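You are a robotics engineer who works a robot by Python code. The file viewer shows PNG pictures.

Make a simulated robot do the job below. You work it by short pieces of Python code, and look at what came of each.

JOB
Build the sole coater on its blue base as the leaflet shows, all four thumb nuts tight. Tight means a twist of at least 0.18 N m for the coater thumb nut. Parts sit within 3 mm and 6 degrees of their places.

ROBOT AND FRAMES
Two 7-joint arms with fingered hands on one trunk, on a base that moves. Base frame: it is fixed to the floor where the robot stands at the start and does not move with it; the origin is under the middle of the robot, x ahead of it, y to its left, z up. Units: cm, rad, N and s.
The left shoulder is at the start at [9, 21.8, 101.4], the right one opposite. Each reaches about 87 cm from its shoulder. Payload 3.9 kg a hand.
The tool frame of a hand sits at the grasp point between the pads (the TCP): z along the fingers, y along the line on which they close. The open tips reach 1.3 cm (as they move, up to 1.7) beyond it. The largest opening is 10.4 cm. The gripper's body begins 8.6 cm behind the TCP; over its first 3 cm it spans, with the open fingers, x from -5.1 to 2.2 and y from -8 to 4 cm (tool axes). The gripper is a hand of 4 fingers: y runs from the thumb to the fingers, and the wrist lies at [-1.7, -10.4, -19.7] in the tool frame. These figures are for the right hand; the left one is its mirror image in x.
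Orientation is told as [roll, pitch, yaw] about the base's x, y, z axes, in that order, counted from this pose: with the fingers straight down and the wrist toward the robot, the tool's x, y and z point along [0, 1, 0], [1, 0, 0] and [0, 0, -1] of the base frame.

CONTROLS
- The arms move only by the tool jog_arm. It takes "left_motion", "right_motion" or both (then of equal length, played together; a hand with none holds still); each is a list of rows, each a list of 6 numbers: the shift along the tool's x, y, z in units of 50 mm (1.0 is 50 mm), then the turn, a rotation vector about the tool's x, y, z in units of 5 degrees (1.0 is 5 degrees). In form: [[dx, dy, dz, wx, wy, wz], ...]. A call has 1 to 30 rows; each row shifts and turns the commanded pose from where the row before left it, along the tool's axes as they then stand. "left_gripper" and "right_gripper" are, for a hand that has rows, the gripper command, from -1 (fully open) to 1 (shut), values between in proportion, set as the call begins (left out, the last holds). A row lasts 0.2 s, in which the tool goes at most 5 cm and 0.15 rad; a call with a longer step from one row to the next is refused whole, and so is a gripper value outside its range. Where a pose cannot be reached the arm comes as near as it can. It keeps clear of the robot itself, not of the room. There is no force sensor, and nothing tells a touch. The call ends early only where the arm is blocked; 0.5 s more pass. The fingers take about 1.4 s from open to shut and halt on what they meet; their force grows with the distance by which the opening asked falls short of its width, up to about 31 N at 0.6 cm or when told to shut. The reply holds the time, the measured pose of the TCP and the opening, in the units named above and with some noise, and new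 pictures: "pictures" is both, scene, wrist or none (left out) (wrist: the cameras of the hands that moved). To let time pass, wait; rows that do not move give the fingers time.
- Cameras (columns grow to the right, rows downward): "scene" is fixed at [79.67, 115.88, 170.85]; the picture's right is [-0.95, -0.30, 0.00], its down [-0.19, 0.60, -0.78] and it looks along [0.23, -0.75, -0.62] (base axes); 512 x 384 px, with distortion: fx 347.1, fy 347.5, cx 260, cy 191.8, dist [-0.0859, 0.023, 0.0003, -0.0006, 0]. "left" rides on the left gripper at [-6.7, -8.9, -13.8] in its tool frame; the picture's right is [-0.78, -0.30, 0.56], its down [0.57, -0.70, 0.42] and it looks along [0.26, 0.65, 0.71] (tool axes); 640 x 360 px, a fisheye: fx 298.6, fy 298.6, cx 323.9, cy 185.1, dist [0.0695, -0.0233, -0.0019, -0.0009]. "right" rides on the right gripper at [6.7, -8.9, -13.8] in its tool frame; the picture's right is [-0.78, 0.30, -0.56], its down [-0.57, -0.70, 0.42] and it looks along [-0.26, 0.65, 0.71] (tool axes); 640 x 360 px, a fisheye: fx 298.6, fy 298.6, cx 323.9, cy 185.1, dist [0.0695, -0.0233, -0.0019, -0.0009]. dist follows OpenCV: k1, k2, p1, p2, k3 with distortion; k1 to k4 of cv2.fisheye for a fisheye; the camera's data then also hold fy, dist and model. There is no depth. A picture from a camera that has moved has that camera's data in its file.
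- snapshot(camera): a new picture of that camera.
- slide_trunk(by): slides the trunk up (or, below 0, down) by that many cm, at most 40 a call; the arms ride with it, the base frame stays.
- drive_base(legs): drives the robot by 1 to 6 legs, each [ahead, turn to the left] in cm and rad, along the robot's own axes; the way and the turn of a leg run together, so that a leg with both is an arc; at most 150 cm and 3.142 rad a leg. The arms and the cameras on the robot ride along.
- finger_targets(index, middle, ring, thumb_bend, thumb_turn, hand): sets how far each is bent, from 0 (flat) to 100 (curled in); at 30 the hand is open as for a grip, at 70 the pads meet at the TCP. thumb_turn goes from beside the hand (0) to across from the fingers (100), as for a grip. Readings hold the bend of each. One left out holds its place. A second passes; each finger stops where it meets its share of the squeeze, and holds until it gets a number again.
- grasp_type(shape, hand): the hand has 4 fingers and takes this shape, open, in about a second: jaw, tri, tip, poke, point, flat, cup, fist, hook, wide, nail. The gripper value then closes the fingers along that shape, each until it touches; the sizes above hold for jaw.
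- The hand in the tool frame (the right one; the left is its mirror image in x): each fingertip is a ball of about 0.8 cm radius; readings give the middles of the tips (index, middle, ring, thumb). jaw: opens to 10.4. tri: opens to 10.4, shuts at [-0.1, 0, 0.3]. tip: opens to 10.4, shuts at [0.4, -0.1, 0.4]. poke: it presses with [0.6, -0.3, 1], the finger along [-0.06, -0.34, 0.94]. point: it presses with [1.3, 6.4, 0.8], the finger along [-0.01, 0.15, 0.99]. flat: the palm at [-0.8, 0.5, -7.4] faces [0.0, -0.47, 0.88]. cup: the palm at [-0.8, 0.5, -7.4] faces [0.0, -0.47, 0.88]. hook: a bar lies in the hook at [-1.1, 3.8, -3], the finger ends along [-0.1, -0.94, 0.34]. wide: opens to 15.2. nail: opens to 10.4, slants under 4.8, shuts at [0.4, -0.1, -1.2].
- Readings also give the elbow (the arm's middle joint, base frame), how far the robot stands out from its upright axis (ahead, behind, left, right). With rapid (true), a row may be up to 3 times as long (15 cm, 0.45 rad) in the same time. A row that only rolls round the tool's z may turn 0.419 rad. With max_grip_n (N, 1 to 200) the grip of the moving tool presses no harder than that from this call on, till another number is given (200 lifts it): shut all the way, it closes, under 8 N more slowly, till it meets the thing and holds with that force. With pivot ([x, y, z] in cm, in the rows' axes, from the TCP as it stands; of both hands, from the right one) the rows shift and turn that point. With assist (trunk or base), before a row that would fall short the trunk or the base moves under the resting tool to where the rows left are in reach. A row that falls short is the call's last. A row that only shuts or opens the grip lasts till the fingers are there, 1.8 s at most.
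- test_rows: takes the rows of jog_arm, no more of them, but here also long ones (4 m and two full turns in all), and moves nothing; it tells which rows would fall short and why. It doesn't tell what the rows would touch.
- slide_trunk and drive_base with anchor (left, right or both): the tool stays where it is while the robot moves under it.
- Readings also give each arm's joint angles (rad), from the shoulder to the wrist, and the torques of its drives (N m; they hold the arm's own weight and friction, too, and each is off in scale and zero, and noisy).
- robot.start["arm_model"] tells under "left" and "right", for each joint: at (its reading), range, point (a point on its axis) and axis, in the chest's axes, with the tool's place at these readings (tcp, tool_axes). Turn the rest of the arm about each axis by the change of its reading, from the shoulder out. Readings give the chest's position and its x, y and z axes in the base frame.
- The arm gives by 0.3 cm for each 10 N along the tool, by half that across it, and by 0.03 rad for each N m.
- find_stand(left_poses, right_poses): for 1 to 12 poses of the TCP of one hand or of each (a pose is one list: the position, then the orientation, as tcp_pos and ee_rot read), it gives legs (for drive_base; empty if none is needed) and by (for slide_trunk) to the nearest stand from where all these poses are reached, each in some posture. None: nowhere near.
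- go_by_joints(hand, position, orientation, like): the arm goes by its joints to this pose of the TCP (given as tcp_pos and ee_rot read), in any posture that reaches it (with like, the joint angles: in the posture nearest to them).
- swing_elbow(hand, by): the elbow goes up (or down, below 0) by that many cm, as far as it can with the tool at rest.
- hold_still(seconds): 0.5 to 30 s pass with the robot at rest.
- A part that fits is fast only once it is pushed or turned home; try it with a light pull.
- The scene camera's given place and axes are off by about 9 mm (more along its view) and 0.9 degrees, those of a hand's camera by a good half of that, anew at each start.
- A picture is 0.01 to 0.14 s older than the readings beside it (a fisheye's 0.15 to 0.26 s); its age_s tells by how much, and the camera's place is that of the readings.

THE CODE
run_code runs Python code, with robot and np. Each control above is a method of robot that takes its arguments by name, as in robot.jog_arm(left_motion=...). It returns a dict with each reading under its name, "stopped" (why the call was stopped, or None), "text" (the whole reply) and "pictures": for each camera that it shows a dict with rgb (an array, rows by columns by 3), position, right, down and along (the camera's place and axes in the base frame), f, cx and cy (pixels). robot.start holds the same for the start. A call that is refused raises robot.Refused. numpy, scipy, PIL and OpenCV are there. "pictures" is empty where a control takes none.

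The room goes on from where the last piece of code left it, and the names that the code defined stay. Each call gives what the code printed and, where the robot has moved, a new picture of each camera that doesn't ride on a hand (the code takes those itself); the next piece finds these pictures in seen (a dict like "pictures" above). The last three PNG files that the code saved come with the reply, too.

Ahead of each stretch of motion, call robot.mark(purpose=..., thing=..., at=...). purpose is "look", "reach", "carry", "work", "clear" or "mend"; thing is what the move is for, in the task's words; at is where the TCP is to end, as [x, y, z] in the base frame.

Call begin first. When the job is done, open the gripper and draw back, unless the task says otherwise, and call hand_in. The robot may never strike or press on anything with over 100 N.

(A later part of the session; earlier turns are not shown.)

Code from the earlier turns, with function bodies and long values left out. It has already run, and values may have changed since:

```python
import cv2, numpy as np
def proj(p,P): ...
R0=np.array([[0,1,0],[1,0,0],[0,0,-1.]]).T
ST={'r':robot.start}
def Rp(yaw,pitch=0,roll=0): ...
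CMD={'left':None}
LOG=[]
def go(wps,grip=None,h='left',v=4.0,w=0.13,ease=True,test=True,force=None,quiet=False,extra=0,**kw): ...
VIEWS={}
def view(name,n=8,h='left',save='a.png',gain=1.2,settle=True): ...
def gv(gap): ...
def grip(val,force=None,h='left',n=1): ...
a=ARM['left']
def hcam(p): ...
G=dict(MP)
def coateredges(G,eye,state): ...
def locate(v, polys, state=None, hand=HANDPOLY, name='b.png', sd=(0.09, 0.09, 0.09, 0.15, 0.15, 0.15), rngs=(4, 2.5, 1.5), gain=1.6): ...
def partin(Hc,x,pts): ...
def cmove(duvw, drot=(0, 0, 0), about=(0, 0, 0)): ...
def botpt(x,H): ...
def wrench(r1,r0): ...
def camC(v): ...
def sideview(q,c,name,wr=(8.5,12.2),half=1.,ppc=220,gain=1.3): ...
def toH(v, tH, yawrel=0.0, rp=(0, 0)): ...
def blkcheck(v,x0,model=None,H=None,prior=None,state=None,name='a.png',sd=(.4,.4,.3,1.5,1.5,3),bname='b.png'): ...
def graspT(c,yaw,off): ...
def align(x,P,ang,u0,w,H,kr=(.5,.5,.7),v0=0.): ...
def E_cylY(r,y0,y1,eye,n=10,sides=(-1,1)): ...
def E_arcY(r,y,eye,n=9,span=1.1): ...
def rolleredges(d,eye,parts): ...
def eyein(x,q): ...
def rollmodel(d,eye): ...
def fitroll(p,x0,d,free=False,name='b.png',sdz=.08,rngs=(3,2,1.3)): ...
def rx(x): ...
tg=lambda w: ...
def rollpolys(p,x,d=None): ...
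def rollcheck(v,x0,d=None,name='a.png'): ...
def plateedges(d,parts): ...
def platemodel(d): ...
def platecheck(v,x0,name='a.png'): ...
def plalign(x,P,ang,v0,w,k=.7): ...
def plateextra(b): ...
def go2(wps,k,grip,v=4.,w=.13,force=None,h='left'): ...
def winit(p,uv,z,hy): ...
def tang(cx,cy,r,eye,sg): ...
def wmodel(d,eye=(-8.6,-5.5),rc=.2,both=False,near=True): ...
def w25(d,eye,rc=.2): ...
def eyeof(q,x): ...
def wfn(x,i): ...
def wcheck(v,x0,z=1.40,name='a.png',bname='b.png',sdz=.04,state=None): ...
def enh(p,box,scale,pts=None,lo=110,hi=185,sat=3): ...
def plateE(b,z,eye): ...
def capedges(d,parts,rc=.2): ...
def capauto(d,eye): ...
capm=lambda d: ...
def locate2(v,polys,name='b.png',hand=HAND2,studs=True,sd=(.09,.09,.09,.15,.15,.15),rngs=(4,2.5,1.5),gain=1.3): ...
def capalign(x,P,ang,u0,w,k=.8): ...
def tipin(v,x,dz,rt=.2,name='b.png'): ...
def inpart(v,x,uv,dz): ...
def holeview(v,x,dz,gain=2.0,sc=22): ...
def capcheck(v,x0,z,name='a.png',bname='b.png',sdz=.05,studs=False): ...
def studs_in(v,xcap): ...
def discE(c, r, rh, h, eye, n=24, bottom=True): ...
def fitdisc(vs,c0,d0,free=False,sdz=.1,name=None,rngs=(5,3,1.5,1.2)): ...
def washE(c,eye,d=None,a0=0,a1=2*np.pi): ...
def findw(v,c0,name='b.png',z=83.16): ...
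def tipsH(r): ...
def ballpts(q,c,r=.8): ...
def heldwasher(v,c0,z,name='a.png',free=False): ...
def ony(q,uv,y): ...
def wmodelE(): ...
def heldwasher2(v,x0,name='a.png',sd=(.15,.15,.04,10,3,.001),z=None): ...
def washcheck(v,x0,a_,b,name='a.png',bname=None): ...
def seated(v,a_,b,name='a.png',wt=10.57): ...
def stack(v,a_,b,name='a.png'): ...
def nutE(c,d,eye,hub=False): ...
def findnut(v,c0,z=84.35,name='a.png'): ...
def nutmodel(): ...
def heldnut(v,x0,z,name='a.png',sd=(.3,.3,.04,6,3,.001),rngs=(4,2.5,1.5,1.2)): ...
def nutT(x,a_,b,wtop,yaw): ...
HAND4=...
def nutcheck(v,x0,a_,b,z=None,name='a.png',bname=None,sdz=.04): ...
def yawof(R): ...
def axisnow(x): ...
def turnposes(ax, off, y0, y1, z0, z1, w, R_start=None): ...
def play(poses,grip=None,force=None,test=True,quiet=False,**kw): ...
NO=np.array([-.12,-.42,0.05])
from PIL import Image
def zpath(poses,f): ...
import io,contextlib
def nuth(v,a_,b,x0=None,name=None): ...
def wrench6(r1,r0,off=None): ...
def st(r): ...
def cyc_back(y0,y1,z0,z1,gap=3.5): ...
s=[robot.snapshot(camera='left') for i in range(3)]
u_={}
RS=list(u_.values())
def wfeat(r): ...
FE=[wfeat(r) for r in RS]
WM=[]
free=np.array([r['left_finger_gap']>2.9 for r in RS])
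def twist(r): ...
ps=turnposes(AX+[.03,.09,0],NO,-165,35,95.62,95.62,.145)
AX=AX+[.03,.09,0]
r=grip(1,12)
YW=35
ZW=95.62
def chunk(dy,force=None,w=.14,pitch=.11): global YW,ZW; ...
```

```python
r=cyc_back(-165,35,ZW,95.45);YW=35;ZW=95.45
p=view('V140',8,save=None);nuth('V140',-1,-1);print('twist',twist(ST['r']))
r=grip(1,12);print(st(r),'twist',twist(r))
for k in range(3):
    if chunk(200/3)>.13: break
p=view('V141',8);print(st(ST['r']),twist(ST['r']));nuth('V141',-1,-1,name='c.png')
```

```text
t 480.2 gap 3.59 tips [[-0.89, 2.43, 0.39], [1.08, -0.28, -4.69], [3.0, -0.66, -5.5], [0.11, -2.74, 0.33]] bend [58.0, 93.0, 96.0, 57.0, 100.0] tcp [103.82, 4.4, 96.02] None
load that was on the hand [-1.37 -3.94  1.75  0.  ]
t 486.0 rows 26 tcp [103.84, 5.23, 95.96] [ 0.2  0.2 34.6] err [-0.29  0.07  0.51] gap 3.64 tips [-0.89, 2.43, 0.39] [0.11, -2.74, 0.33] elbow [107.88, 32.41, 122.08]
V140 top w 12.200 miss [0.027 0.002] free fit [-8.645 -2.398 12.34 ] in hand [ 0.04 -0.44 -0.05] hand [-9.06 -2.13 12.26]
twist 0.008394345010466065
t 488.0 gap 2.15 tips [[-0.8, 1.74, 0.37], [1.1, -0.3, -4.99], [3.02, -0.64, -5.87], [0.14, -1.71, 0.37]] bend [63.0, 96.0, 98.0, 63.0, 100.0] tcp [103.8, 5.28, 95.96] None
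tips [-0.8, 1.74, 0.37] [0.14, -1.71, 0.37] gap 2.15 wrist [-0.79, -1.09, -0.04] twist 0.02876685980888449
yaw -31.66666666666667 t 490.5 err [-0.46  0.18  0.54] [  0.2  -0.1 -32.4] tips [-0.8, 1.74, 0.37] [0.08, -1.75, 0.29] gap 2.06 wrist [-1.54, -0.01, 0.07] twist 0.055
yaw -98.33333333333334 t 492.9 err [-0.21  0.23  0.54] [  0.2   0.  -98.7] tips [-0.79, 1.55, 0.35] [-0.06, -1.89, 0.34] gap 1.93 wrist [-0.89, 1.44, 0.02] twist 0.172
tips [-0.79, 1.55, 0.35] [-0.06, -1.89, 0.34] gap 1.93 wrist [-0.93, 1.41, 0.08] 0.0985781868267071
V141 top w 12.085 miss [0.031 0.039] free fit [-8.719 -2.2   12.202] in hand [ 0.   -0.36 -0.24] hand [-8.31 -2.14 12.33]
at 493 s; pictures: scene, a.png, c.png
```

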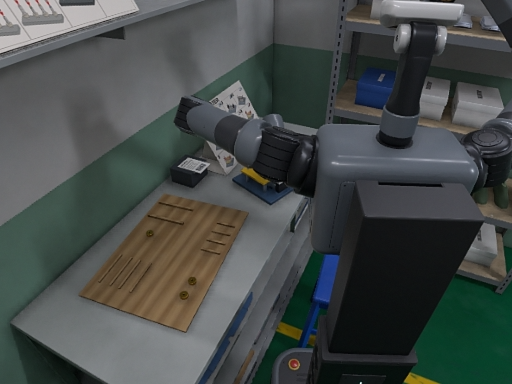

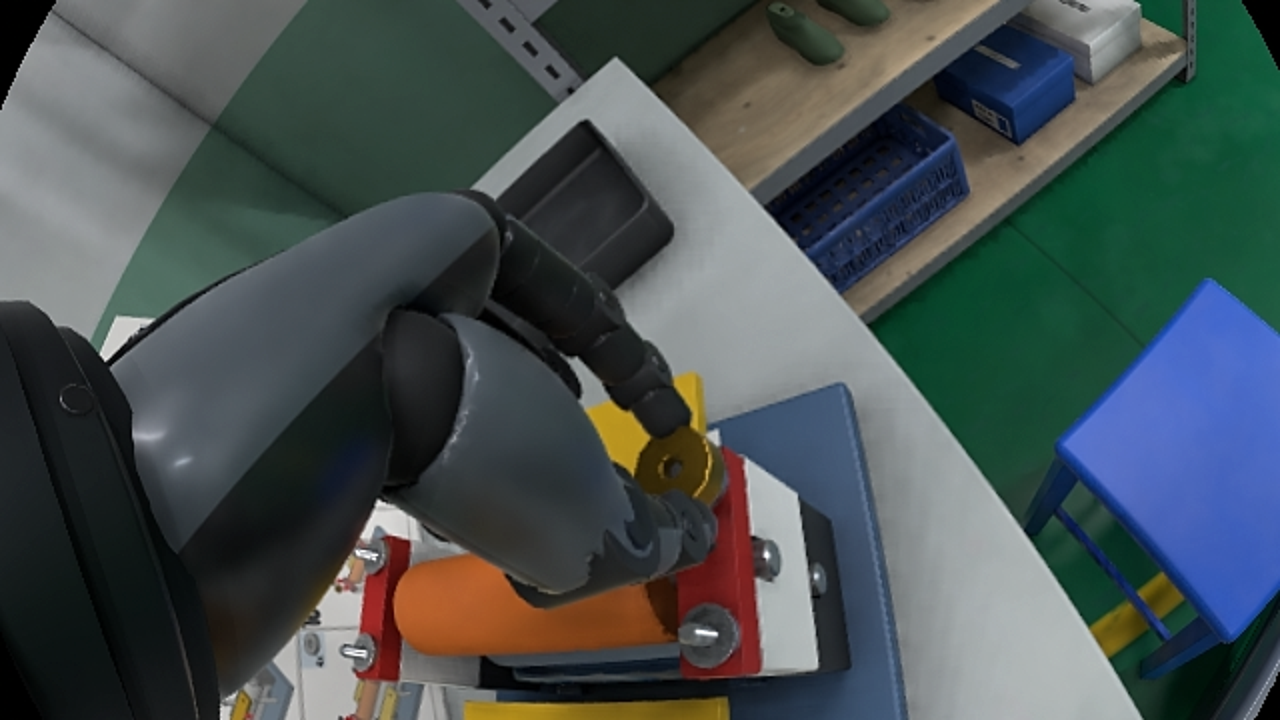

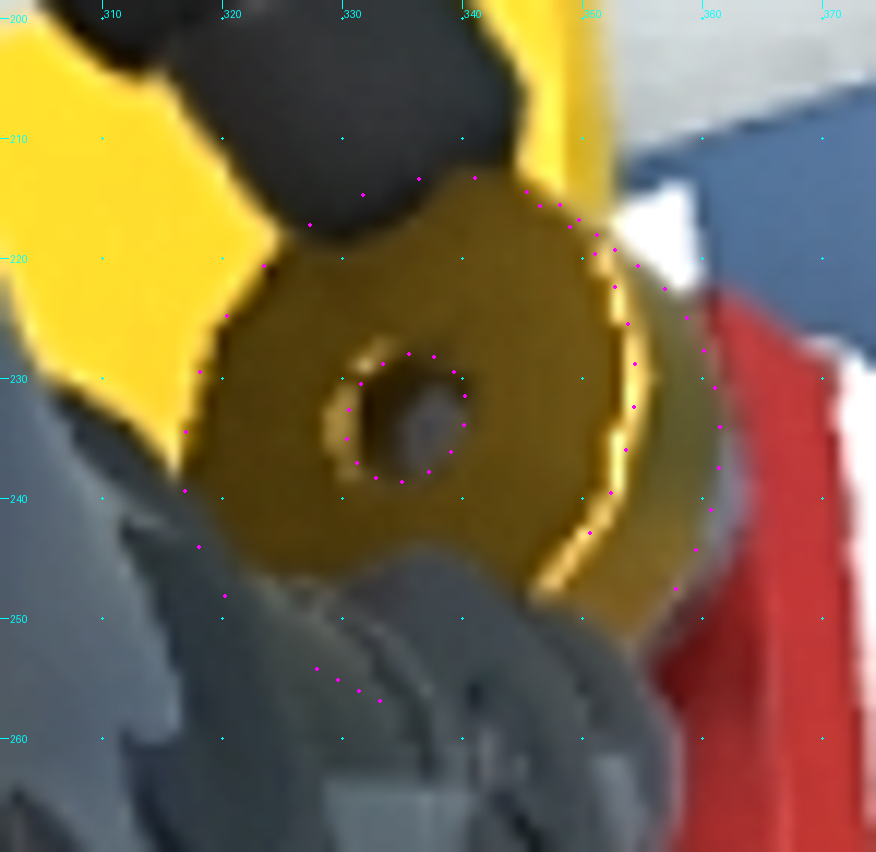

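```python
chunk(200/3,pitch=.5)
p=view('V142',8);print(st(ST['r']),twist(ST['r']));nuth('V142',-1,-1)
def nutflat(v,z=None,R_=2.0,n=400,gain=1.8):
    # top of the nut, seen from straight above in hand axes
    import cv2
    with contextlib.redirect_stdout(io.StringIO()):
        x=heldnut(v,[-.08,-.42,-.1,3.5,-1.5,0],-.1,None,sd=(.3,.3,.05,.001,.001,.001))
    q=hcam(VIEWS[v]);g=np.linspace(-R_,R_,n);X,Y=np.meshgrid(g,g);P=np.c_[x[0]-Y.ravel(),x[1]-X.ravel(),np.full(n*n,x[2])]
    uv=proj(q,P).astype(np.float32).reshape(n,n,2);im=cv2.remap(np.float32(VIEWS[v]['rgb']),uv[...,0],uv[...,1],cv2.INTER_CUBIC)
    return np.uint8(np.clip(255*(np.clip(im,0,255)/255)**.7*1.1,0,255))
Image.fromarray(np.concatenate([nutflat(v) for v in['V140','V141','V142']],1)).save('c.png')
```

```text
yaw -165.0 t 495.7 err [-0.06  0.02  0.58] [   0.3   -0.3 -165.1] tips [-0.73, 1.55, 0.22] [-0.17, -1.83, 0.29] gap 2.16 wrist [0.07, 0.51, -0.15] twist 0.188
tips [-0.73, 1.55, 0.22] [-0.17, -1.83, 0.29] gap 2.16 wrist [0.06, 0.56, -0.13] 0.15356256879364671
V142 top w 12.031 miss [-0.078  0.022] free fit [-8.725 -2.154 12.193] in hand [ 0.04 -0.53 -0.24] hand [-8.37 -2.63 12.27]
at 496 s; pictures: scene, a.png, c.png
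```

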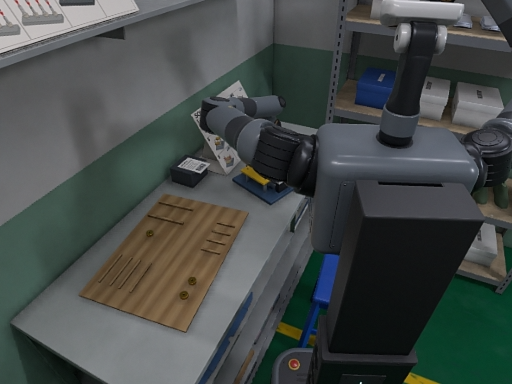

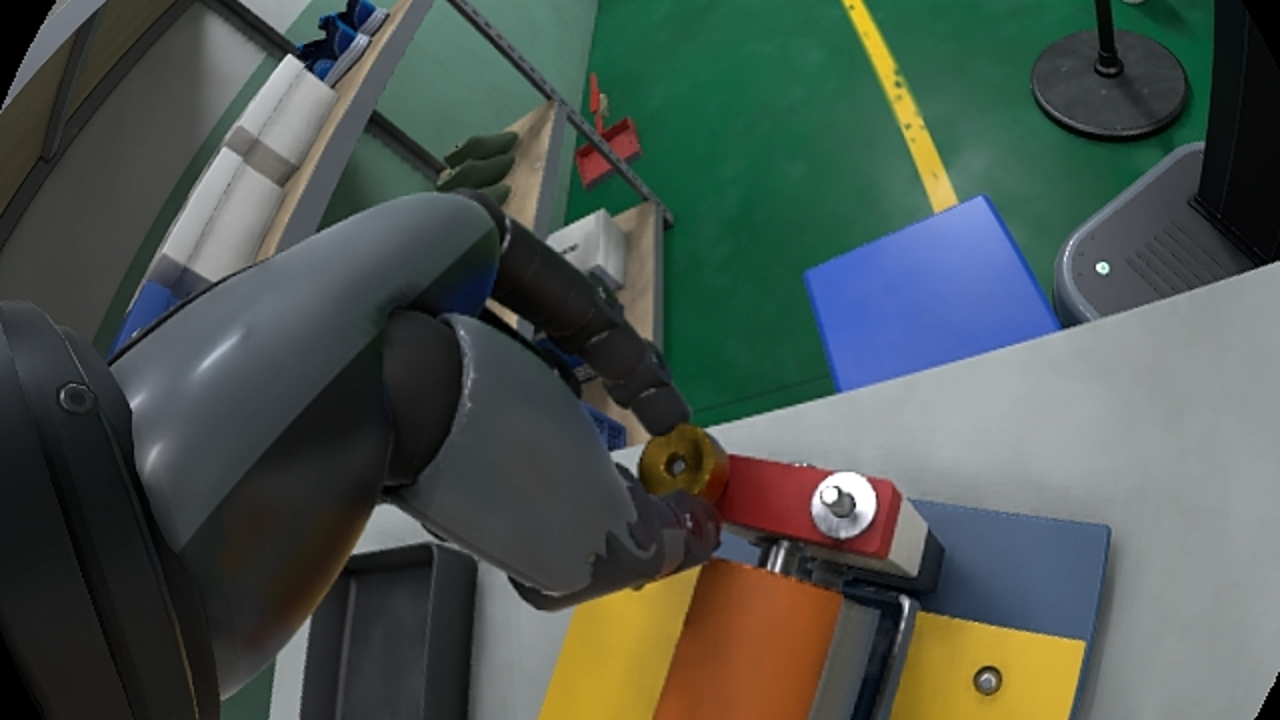

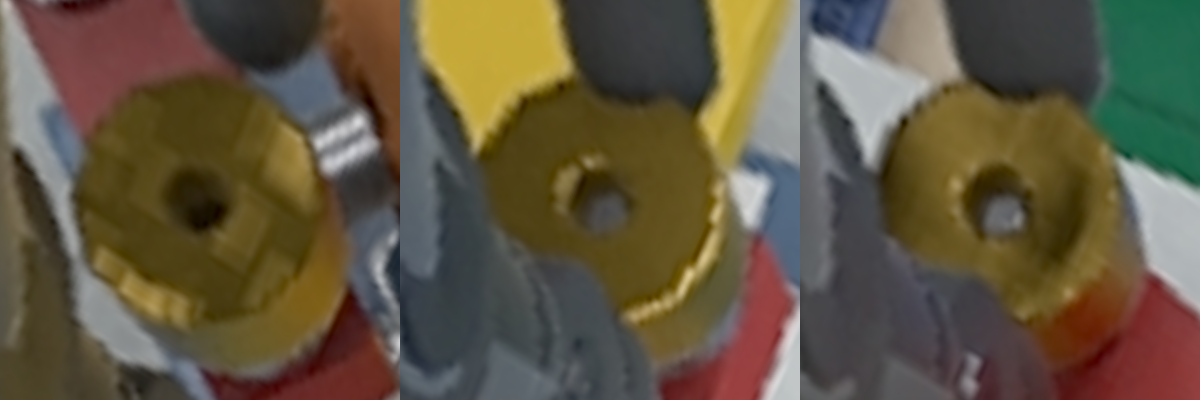

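```python
r=cyc_back(-165,-115,ZW,ZW-.27);YW=-115;ZW-=.27
p=view('V143',8);nuth('V143',-1,-1,name='c.png');print('twist',twist(ST['r']),st(ST['r']))
```

```text
t 498.1 gap 3.41 tips [[-0.92, 2.4, 0.5], [1.18, -0.26, -4.59], [2.97, -0.71, -5.39], [0.04, -2.67, 0.23]] bend [57.0, 93.0, 95.0, 56.0, 100.0] tcp [103.9, 4.31, 95.77] None
load that was on the hand [-2.   -2.07 -0.48 -0.11]
t 500.4 rows 8 tcp [104.21, 4.65, 95.53] [   0.1    0.1 -115.7] err [-0.39  0.19  0.48] gap 3.4 tips [-0.92, 2.4, 0.5] [0.04, -2.67, 0.23] elbow [118.86, 40.35, 136.16]
V143 top w 12.155 miss [0.018 0.013] free fit [-8.628 -2.329 12.08 ] in hand [-0.2  -0.3   0.28] hand [-8.35 -2.47 11.88]
twist 0.01553963353672319 tips [-0.92, 2.4, 0.5] [0.04, -2.67, 0.23] gap 3.40 wrist [-0.55, 0.8, 0.01]
at 501 s; pictures: scene, a.png, c.png
```

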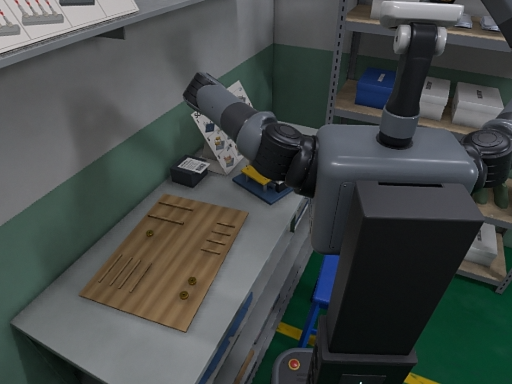

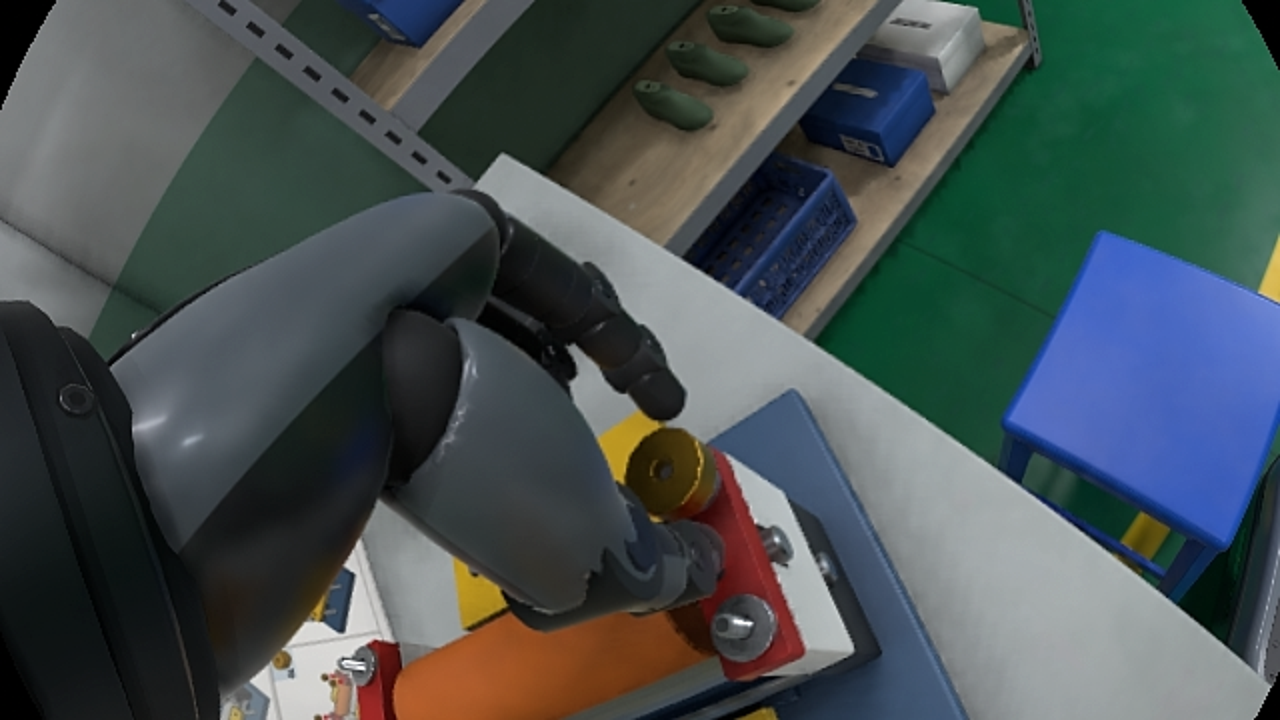

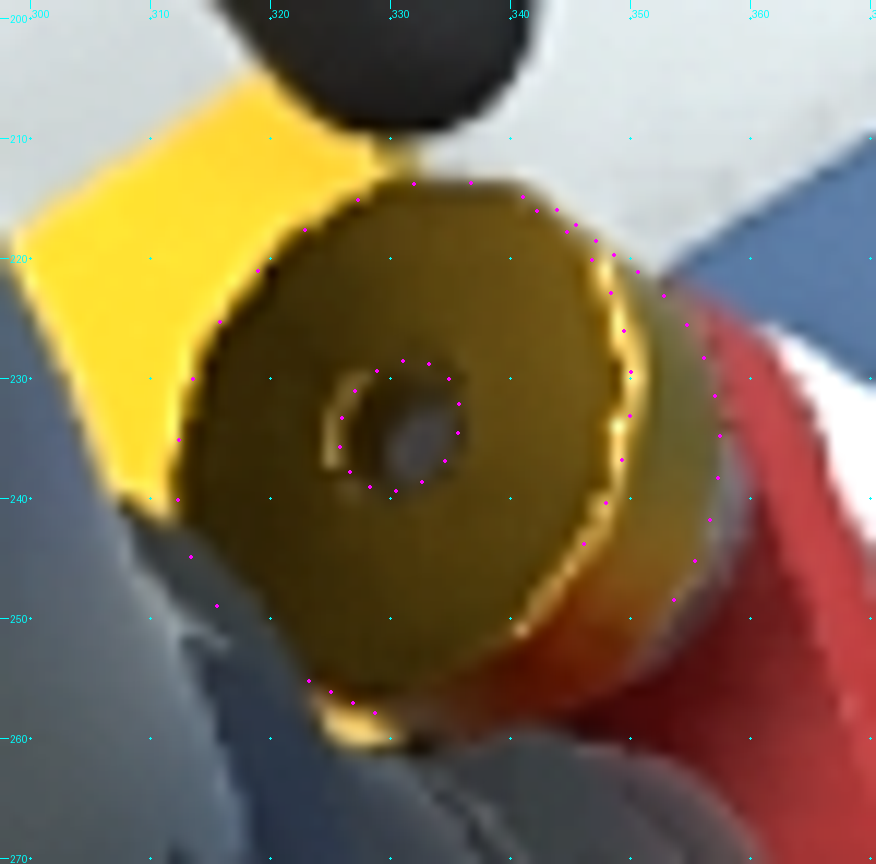

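```python
r=grip(1,25);print(st(r),'twist',twist(r))
p=view('V144',8,save=None);print(twist(ST['r']))
chunk(25,w=.1,pitch=0)
p=view('V145',8);print(st(ST['r']),twist(ST['r']));nuth('V145',-1,-1)
Image.fromarray(np.concatenate([nutflat(v) for v in['V143','V144','V145']],1)).save('c.png')
```

```text
t 502.5 gap 1.92 tips [[-0.84, 1.36, 0.44], [1.06, -0.36, -5.25], [3.04, -0.69, -6.08], [0.07, -1.92, 0.23]] bend [66.0, 98.0, 99.0, 60.0, 100.0] tcp [104.18, 4.67, 95.49] None
tips [-0.84, 1.36, 0.44] [0.07, -1.92, 0.23] gap 1.92 wrist [-0.8, 0.59, -0.12] twist 0.06749241021496974
0.10742074085998105
yaw -140 t 504.5 err [-0.55  0.58  0.5 ] [  -0.5   -0.1 -140.1] tips [-0.76, 1.33, 0.41] [-0.28, -1.98, 0.21] gap 1.79 wrist [-1.27, 2.48, -0.41] twist 0.167
tips [-0.76, 1.33, 0.41] [-0.28, -1.98, 0.21] gap 1.79 wrist [-1.27, 2.46, -0.35] 0.0812330932880764
V145 top w 11.436 miss [-0.315 -0.056] free fit [-9.055 -2.015 11.891] in hand [ 0.07 -0.21 -0.41] hand [-8.77 -2.36 11.84]
at 505 s; pictures: scene, a.png, c.png
```

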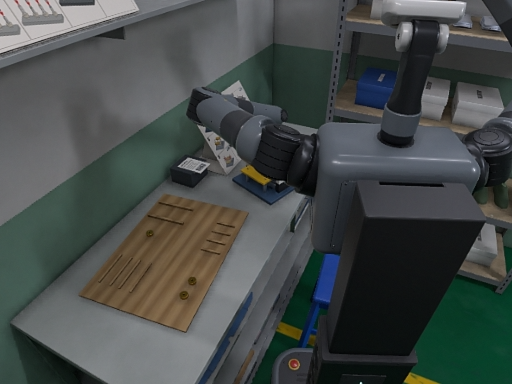

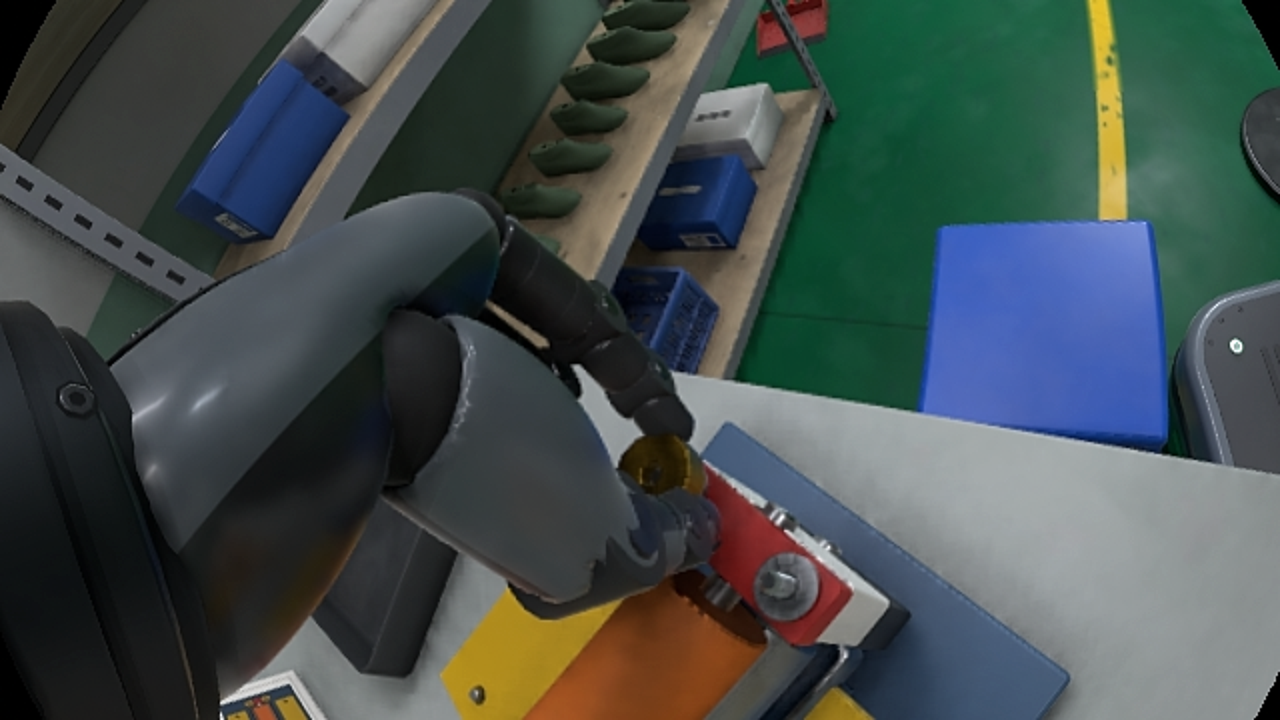

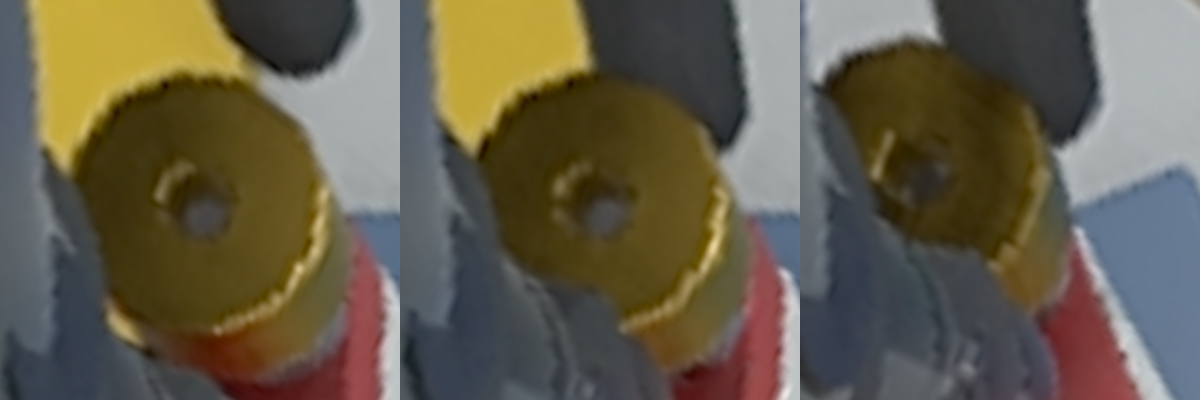

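```python
rg=ST['r'];rg2=robot.hold_still(seconds=.5)
r=grip(gv(3.8))
p=view('V146',8);print(st(ST['r']),twist(ST['r']),twist(r),twist(rg2));print('load that was on the hand',wrench6(rg,ST['r'])[0],wrench6(rg2,r)[0]);nuth('V146',-1,-1)
with contextlib.redirect_stdout(io.StringIO()): pass
locate2('V146',[],name='b.png',hand=HAND4,studs=False)
Image.fromarray(np.concatenate([nutflat(v) for v in['V143','V146']],1)).save('c.png')
```

```text
t 507.0 gap 3.9 tips [[-0.91, 2.6, 0.46], [1.12, -0.29, -4.56], [2.98, -0.68, -5.36], [-0.03, -2.84, 0.25]] bend [56.0, 93.0, 95.0, 56.0, 100.0] tcp [104.03, 4.34, 95.63] None
tips [-0.91, 2.6, 0.46] [-0.03, -2.84, 0.25] gap 3.92 wrist [-0.42, 0.61, -0.02] 0.02840844876510847 0.01350707297075029 0.0359431168985841
load that was on the hand [ 1.73 -9.13 -2.14 -0.04] [  1.99 -10.17  -1.85  -0.02]
V146 top w 12.136 miss [-0.003 -0.001] free fit [-8.696 -2.226 12.228] in hand [-0.25 -0.42  0.33] hand [-8.39 -2.69 11.8 ]
base shift [-0.109 -0.102  0.068 -0.025  0.095 -0.048] sd [0.029 0.039 0.038 0.138 0.131 0.072] n 36/36 med 0.07
at 508 s; pictures: scene, a.png, b.png, c.png
```

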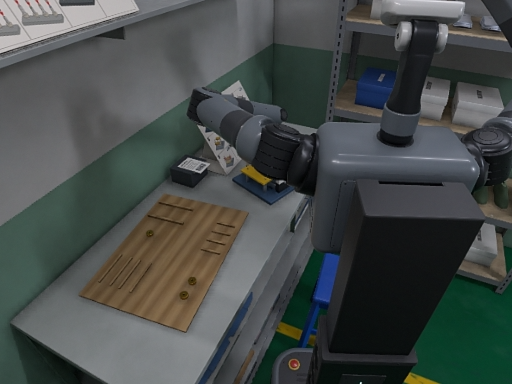

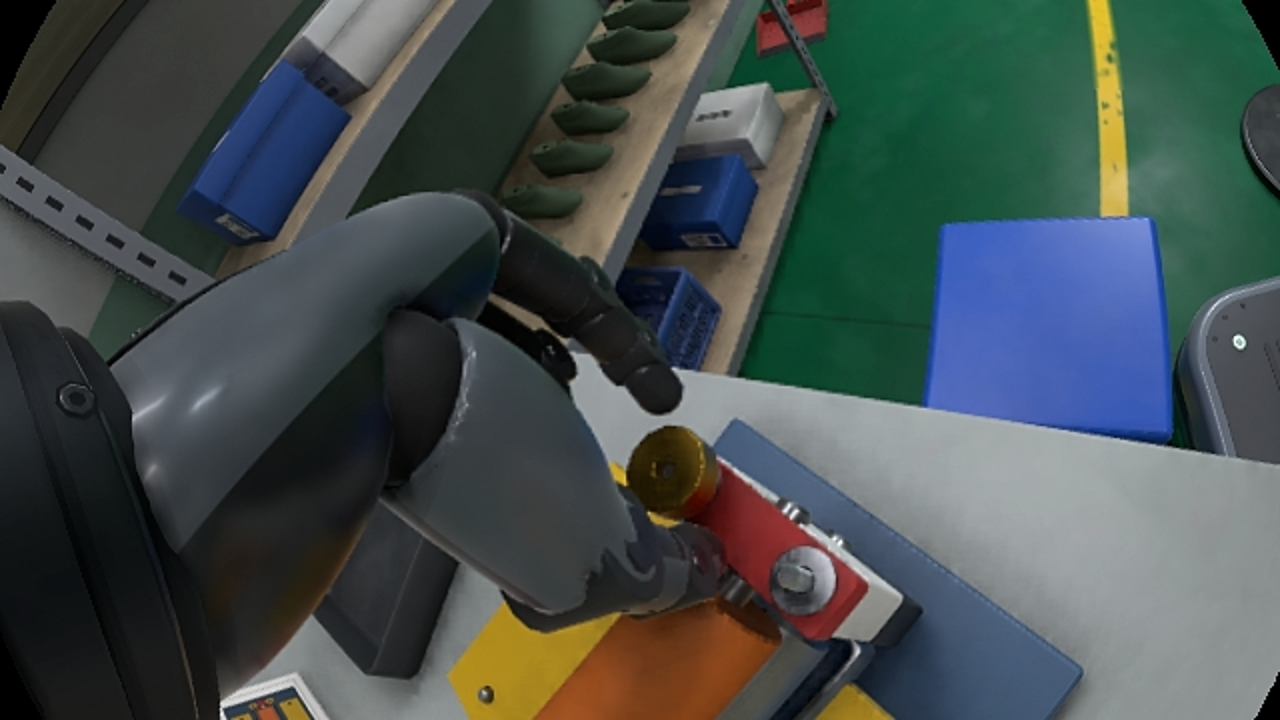

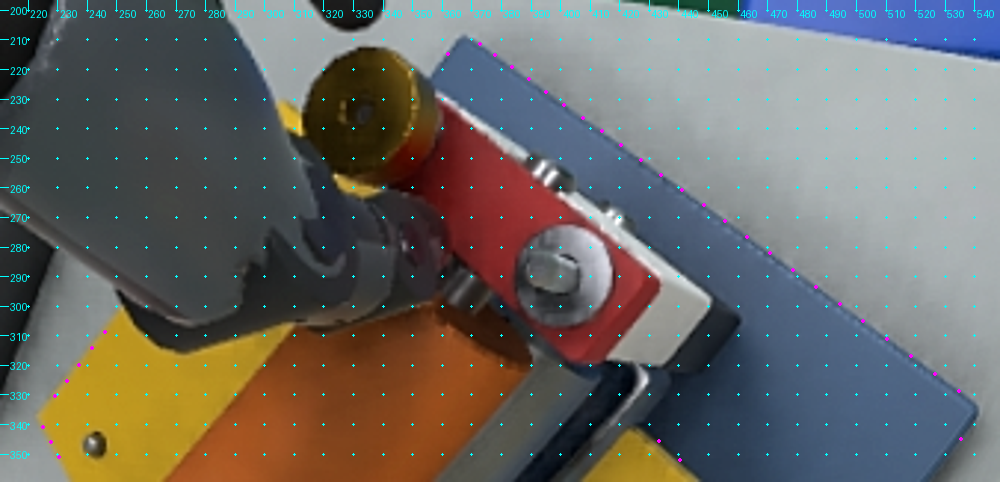

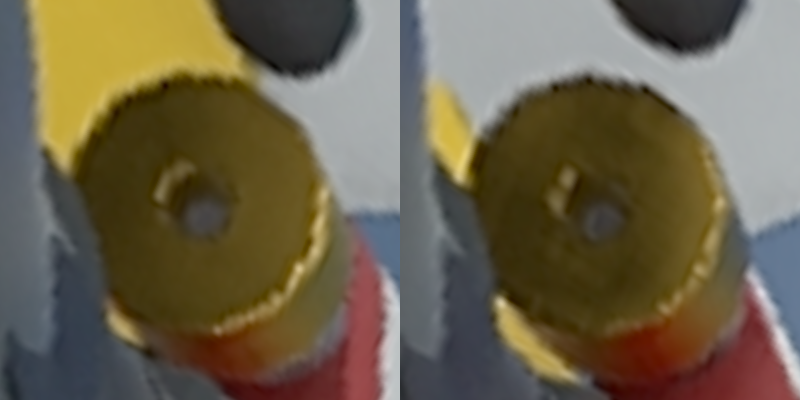

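```python
NT=np.array([0.05,.1,0.])
p0,Rr=CMD['left']
def axpose(ax,off,yaw,z):
    R=Rp(yaw);o=R@R0@np.r_[off[:2],0];return (np.r_[ax[0]-o[0],ax[1]-o[1],z],R)
r=go([(p0+[0,0,1.6],Rr),axpose(AX,NT,-105,ZW+2.5)],v=1.2)
r=robot.grasp_type(shape='tri',hand='left');ST['r']=r;print(r['left_fingertips'],r['left_finger_gap'],r['left_bend'])
r=grip(gv(3.5))
p=view('V147',8)
```

```text
t 509.7 rows 8 tcp [103.8, 4.91, 98.04] [   0.    -0.3 -105.5] err [-0.39  0.09  0.49] gap 3.92 q [1.419, 1.203, -1.895, 1.857, 0.88, -0.396, 0.944] elbow [120.32, 42.67, 135.28]
[[-1.17, 5.7, 0.25], [1.11, 5.27, 0.44], [2.98, -0.68, -5.36], [0.0, -5.96, 0.13]] 9.03 [31.0, 35.0, 95.0, 36.0, 98.0]
t 512.5 gap 3.57 tips [[-0.85, 2.52, 0.39], [1.12, 2.48, 0.38], [2.98, -0.68, -5.36], [-0.01, -2.69, 0.32]] bend [57.0, 57.0, 95.0, 56.0, 100.0] tcp [103.8, 4.92, 98.02] None
at 513 s; pictures: scene, a.png
```

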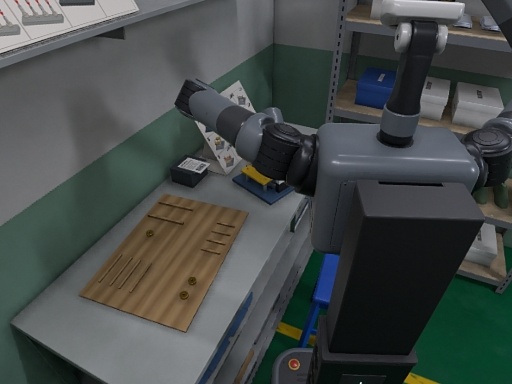

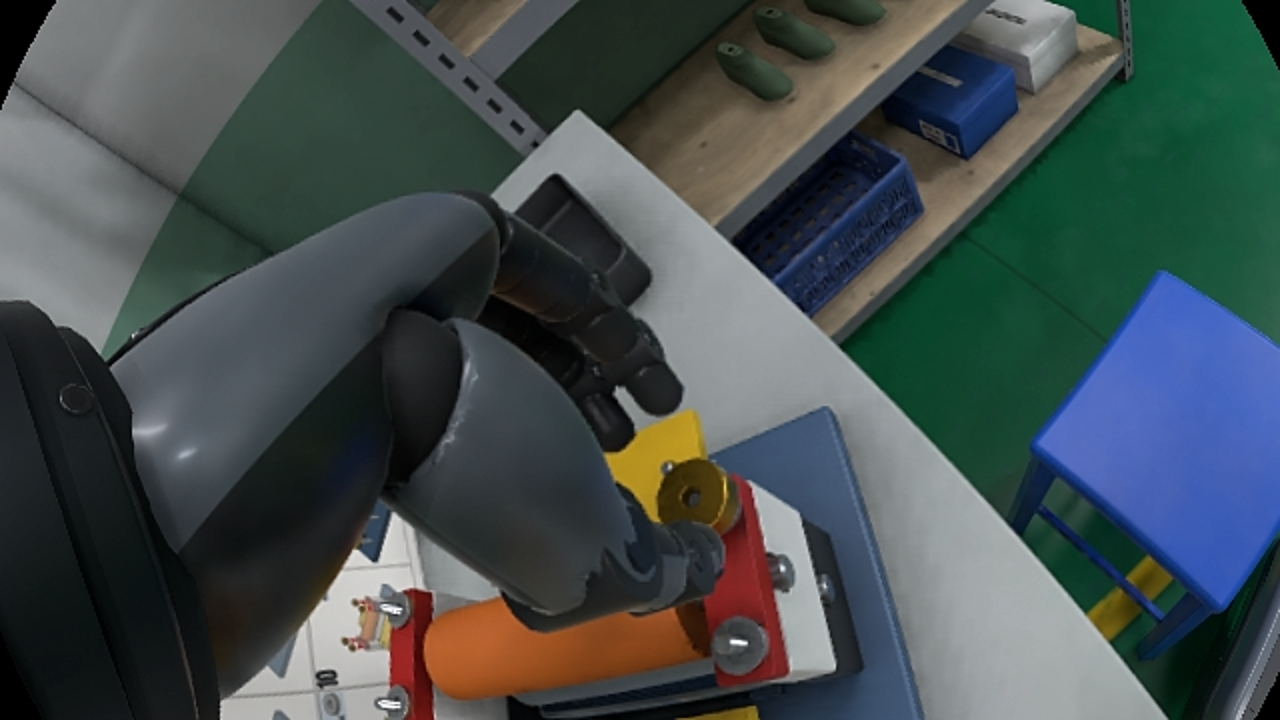

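```python
def studin(v,a_,b,w=12.12,name=None):
    Hc=locate2(v,[],name=name,hand=HAND4,studs=False);x=Hc[1].T@(np.array([a_*G['sa'],b*G['sb'],w])-Hc[0]);print('nut in hand',x.round(2),'hand',Hc[0].round(2));return x
x=studin('V147',-1,-1)
p0,Rr=CMD['left'];d=Rr@R0@(x-np.array([NT[0],NT[1],.12]));print(d)
r=go([(p0+d,Rr)],v=.9)
AX=axisnow(NT);ZW=CMD['left'][0][2];YW=-105;print(AX)
p=view('V148',8);print(twist(ST['r']),st(ST['r']));x=studin('V148',-1,-1)
```

```text
base shift [ 0.    -0.009  0.005 -0.008  0.     0.001] sd [0.09  0.056 0.082 0.136 0.149 0.148] n 6/6 med 0.06
nut in hand [-0.07  0.26 -2.15] hand [-8.92 -2.41 14.27]
[ 0.183  0.073 -2.268]
t 514.2 rows 4 tcp [103.93, 5.07, 95.74] [   0.    -0.2 -105.5] err [-0.44  0.17  0.46] gap 3.56 q [1.349, 1.176, -1.871, 1.817, 0.808, -0.38, 0.977] elbow [120.31, 42.33, 133.64]
[104.453   4.823  95.279]
0.011775044596328544 tips [-0.91, 2.55, 0.39] [-0.01, -2.69, 0.32] gap 3.56 wrist [-0.63, 0.57, -0.01]
base shift [ 0.    -0.034  0.02  -0.027  0.002  0.003] sd [0.09  0.057 0.08  0.139 0.15  0.149] n 5/5 med 0.09
nut in hand [0.16 0.16 0.1 ] hand [-8.87 -2.18 12.02]
at 515 s; pictures: scene, a.png
```

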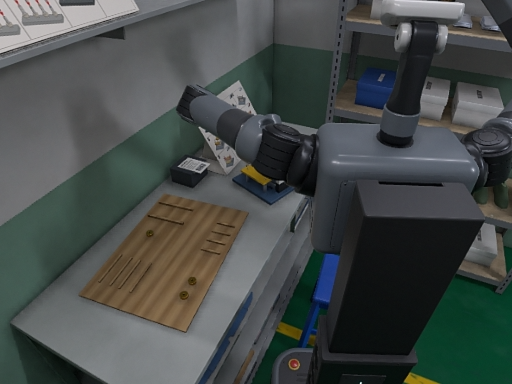

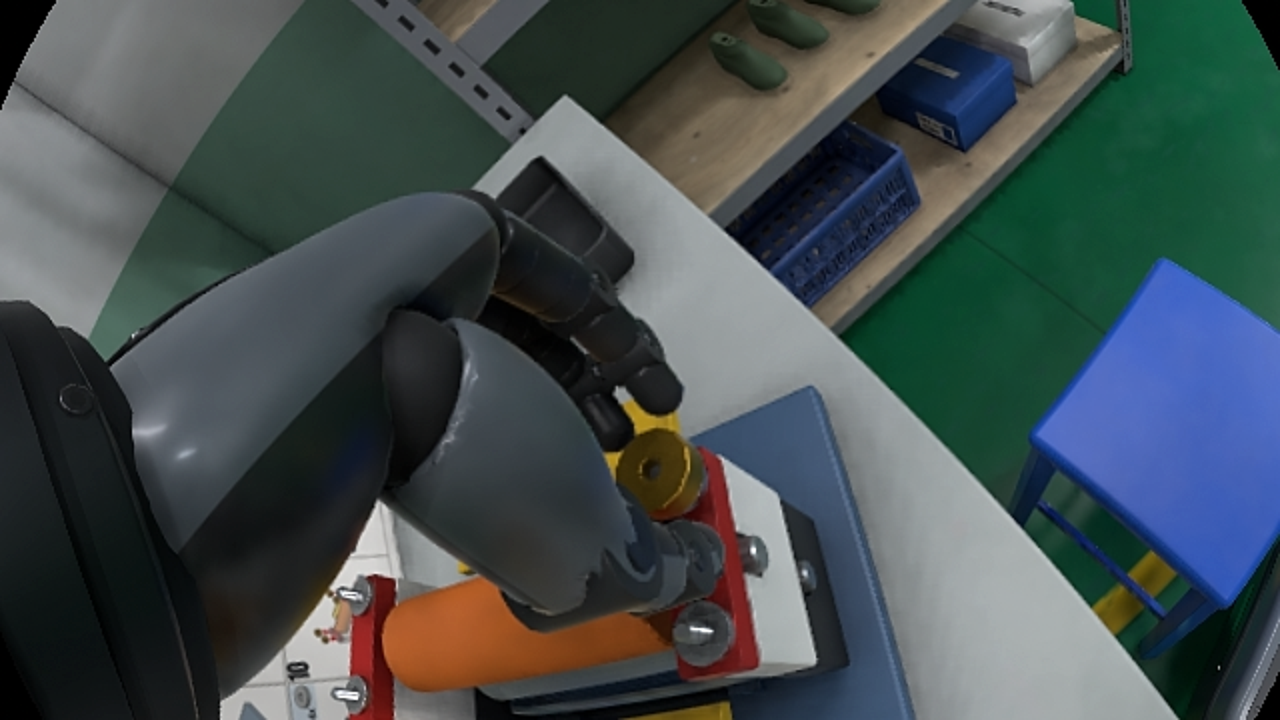

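```python
r=grip(1,22);print(st(r),r['left_fingertips'][1],'twist',twist(r))
p=view('V149',8,save=None);print(twist(ST['r']),st(ST['r']))
xt=heldnut('V149',[.1,.12,.1,3.5,-1.5,0],.1,'b.png',sd=(.3,.3,.06,.001,.001,.001))
NOtip=NO.copy() if hasattr(NO,'copy') else list(NO)
NO=np.array([xt[0],xt[1],.1]);AX=axisnow(NO)
chunk(25,w=.1,pitch=0)
p=view('V150',8);print(st(ST['r']),ST['r']['left_fingertips'][1],twist(ST['r']))
xt2=heldnut('V150',xt,.1,'c.png',sd=(.3,.3,.06,.001,.001,.001))
```

```text
t 516.0 gap 1.94 tips [[-0.75, 1.72, 0.43], [1.06, 1.47, 0.4], [2.96, -0.68, -5.61], [0.08, -1.82, 0.24]] bend [63.0, 65.0, 96.0, 62.0, 100.0] tcp [103.96, 5.02, 95.76] None
tips [-0.75, 1.72, 0.43] [0.08, -1.82, 0.24] gap 1.94 wrist [-0.66, 0.68, 0.01] [1.06, 1.47, 0.4] twist 0.010875712057167008
-0.044439978572123576 tips [-0.75, 1.72, 0.43] [0.12, -1.68, 0.19] gap 1.91 wrist [-0.64, 0.58, 0.04]
held nut [ 0.097  0.03   0.121  3.5   -1.5    0.   ] [0.037 0.021 0.05  0.001 0.001 0.001] n 49/54 med 0.38
yaw -130 t 518.2 err [-0.19  0.05  0.54] [   0.1   -0.3 -130.1] tips [-0.75, 1.72, 0.43] [-0.26, -1.6, 0.21] gap 1.68 wrist [-0.42, 0.87, -0.03] twist 0.114
tips [-0.75, 1.72, 0.43] [-0.26, -1.6, 0.21] gap 1.72 wrist [-0.43, 0.88, -0.03] [1.08, 1.28, 0.28] 0.10892743482513773
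held nut [ 0.136 -0.08   0.106  3.5   -1.5    0.   ] [0.034 0.02  0.05  0.001 0.001 0.001] n 51/54 med 0.38
at 519 s; pictures: scene, b.png, a.png, c.png
```

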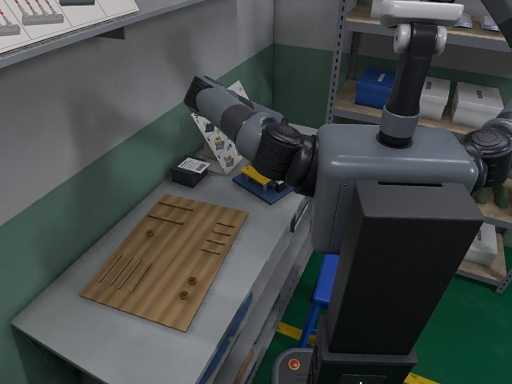

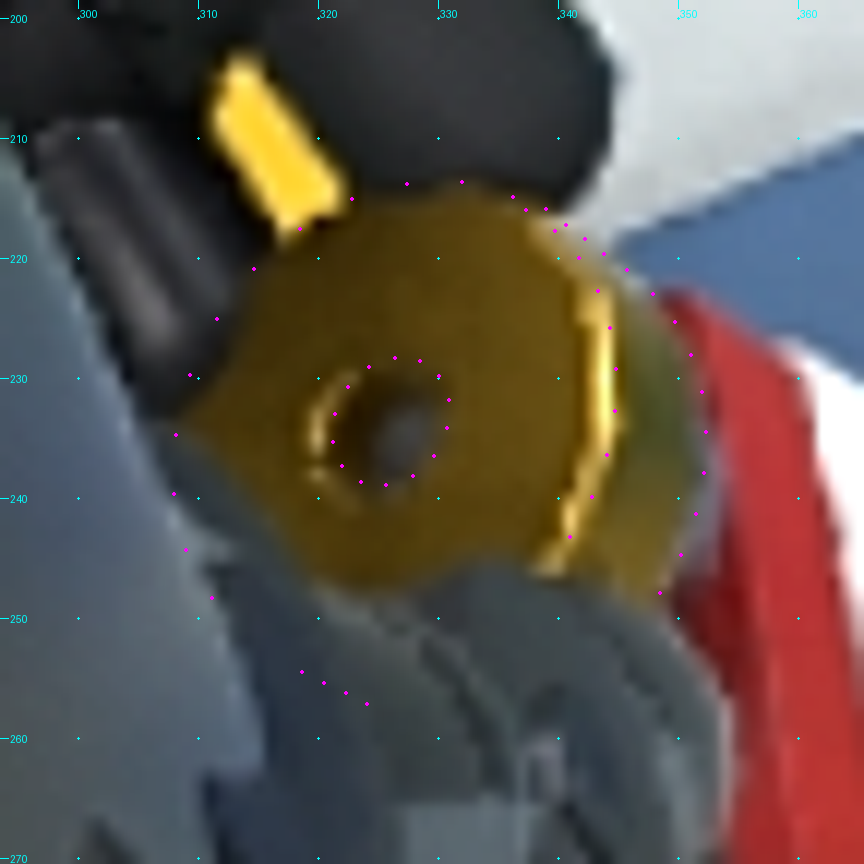

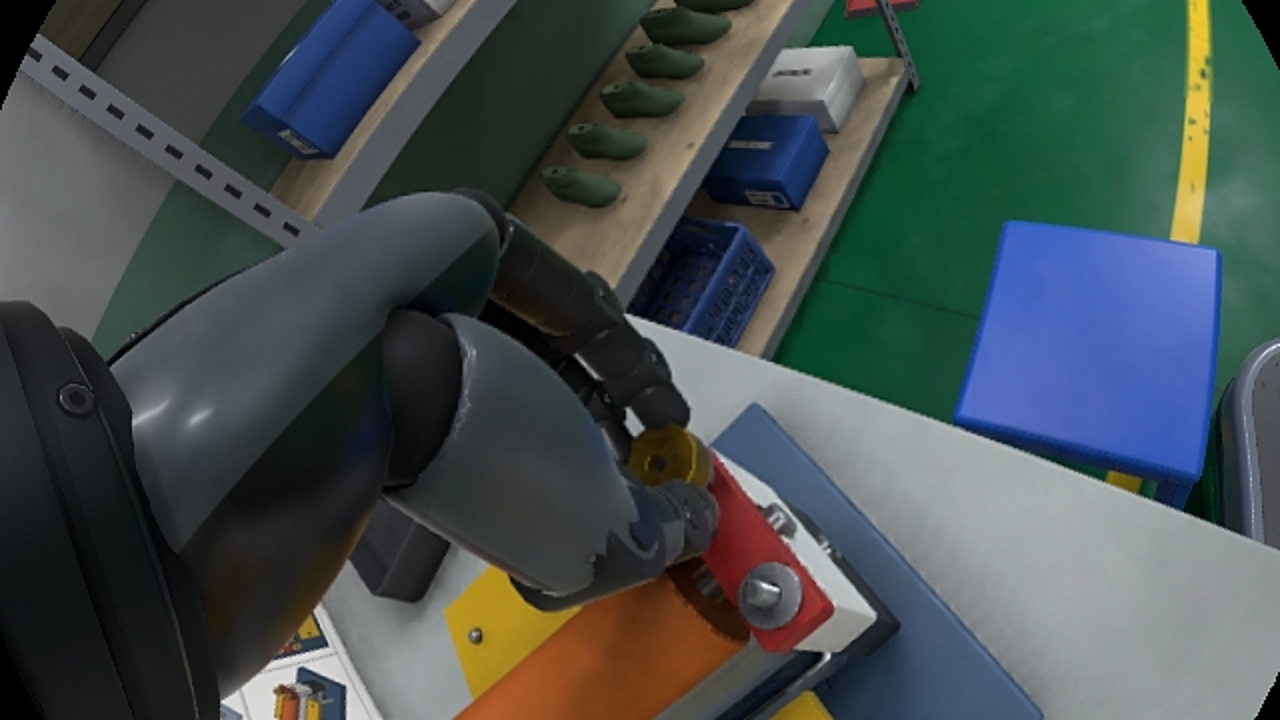

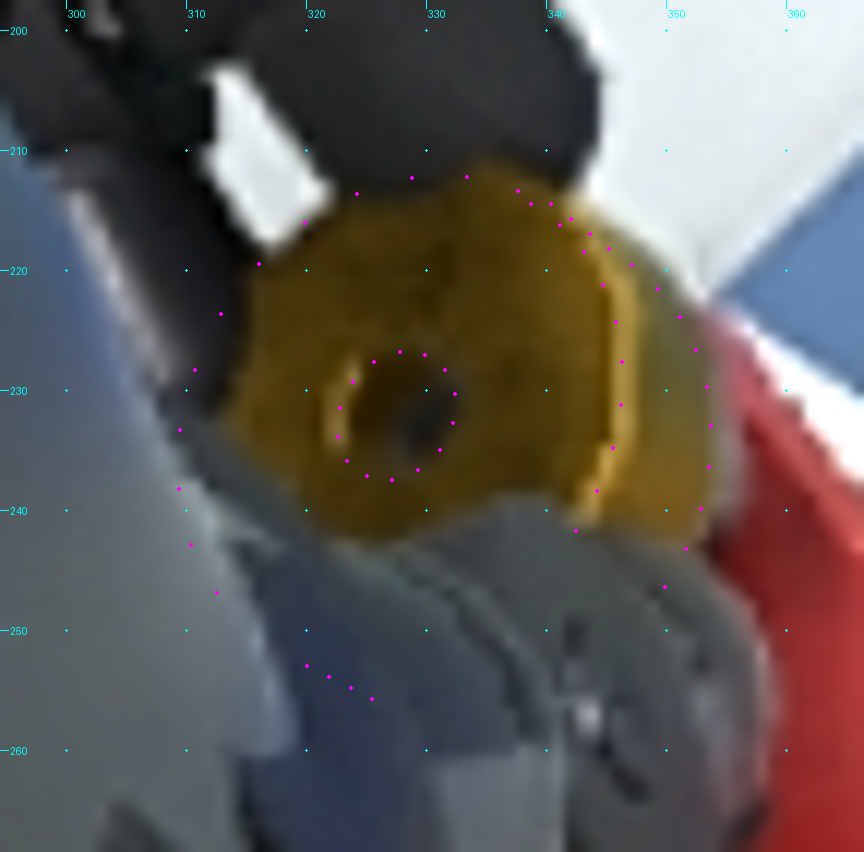

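```python
import cv2
from scipy.ndimage import map_coordinates,gaussian_filter
def radial(v,x,angs,dz=0.,r0=1.05,r1=1.42):
    q=hcam(VIEWS[v]);im=np.float32(VIEWS[v]['rgb']);rr=np.linspace(r0,r1,38);out=[]
    for th in np.radians(angs):
        P=np.c_[x[0]+rr*np.cos(th),x[1]+rr*np.sin(th),np.full(len(rr),x[2]+dz)];uv=proj(q,P)
        pr=np.stack([map_coordinates(im[...,c],[uv[:,1],uv[:,0]],order=3) for c in range(3)],1)
        g=np.linalg.norm(np.gradient(pr,axis=0),axis=1);k=np.argmax(g[2:-2])+2
        den=g[k-1]-2*g[k]+g[k+1];o=.5*(g[k-1]-g[k+1])/den if den<0 else 0
        out.append((rr[k]+o*(rr[1]-rr[0]),g[k]))
    return np.array(out)
import matplotlib;matplotlib.use('Agg');import matplotlib.pyplot as plt
fig,axs=plt.subplots(6,1,figsize=(11,11))
angs=np.arange(-170,130,2.)
for ax_,v in zip(axs,['V137','V143','V146','V148','V149','V150']):
    with contextlib.redirect_stdout(io.StringIO()):
        x=heldnut(v,[.1,.05,.1,3.5,-1.5,0] if v>='V148' else [-.15,-.4,.1,3.5,-1.5,0],.1,None,sd=(.3,.3,.1,.001,.001,.001))
    R1=radial(v,x,angs);R2=radial(v,x,angs,-.85)
    ax_.scatter(angs,R1[:,0],s=R1[:,1]*2+1);m=(angs<-55)&(angs>-160);ax_.scatter(angs[m],R2[m,0],s=R2[m,1]*2+1,c='r');ax_.set_title(v+' yaw %.0f'%np.degrees(VIEWS[v]['read']['left_ee_rot'][2]),fontsize=8);ax_.set_ylim(1.1,1.38);ax_.set_xticks(np.arange(-170,130,10));ax_.tick_params(labelsize=7);ax_.grid()
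plt.tight_layout();plt.savefig('a.png',dpi=100)
```

```text
Traceback (most recent call last):
  File "code238", line 12, in <module>
    import matplotlib;matplotlib.use('Agg');import matplotlib.pyplot as plt
    ^^^^^^^^^^^^^^^^^
ModuleNotFoundError: No module named 'matplotlib'
at 519 s; pictures: none, as the robot has not moved
```

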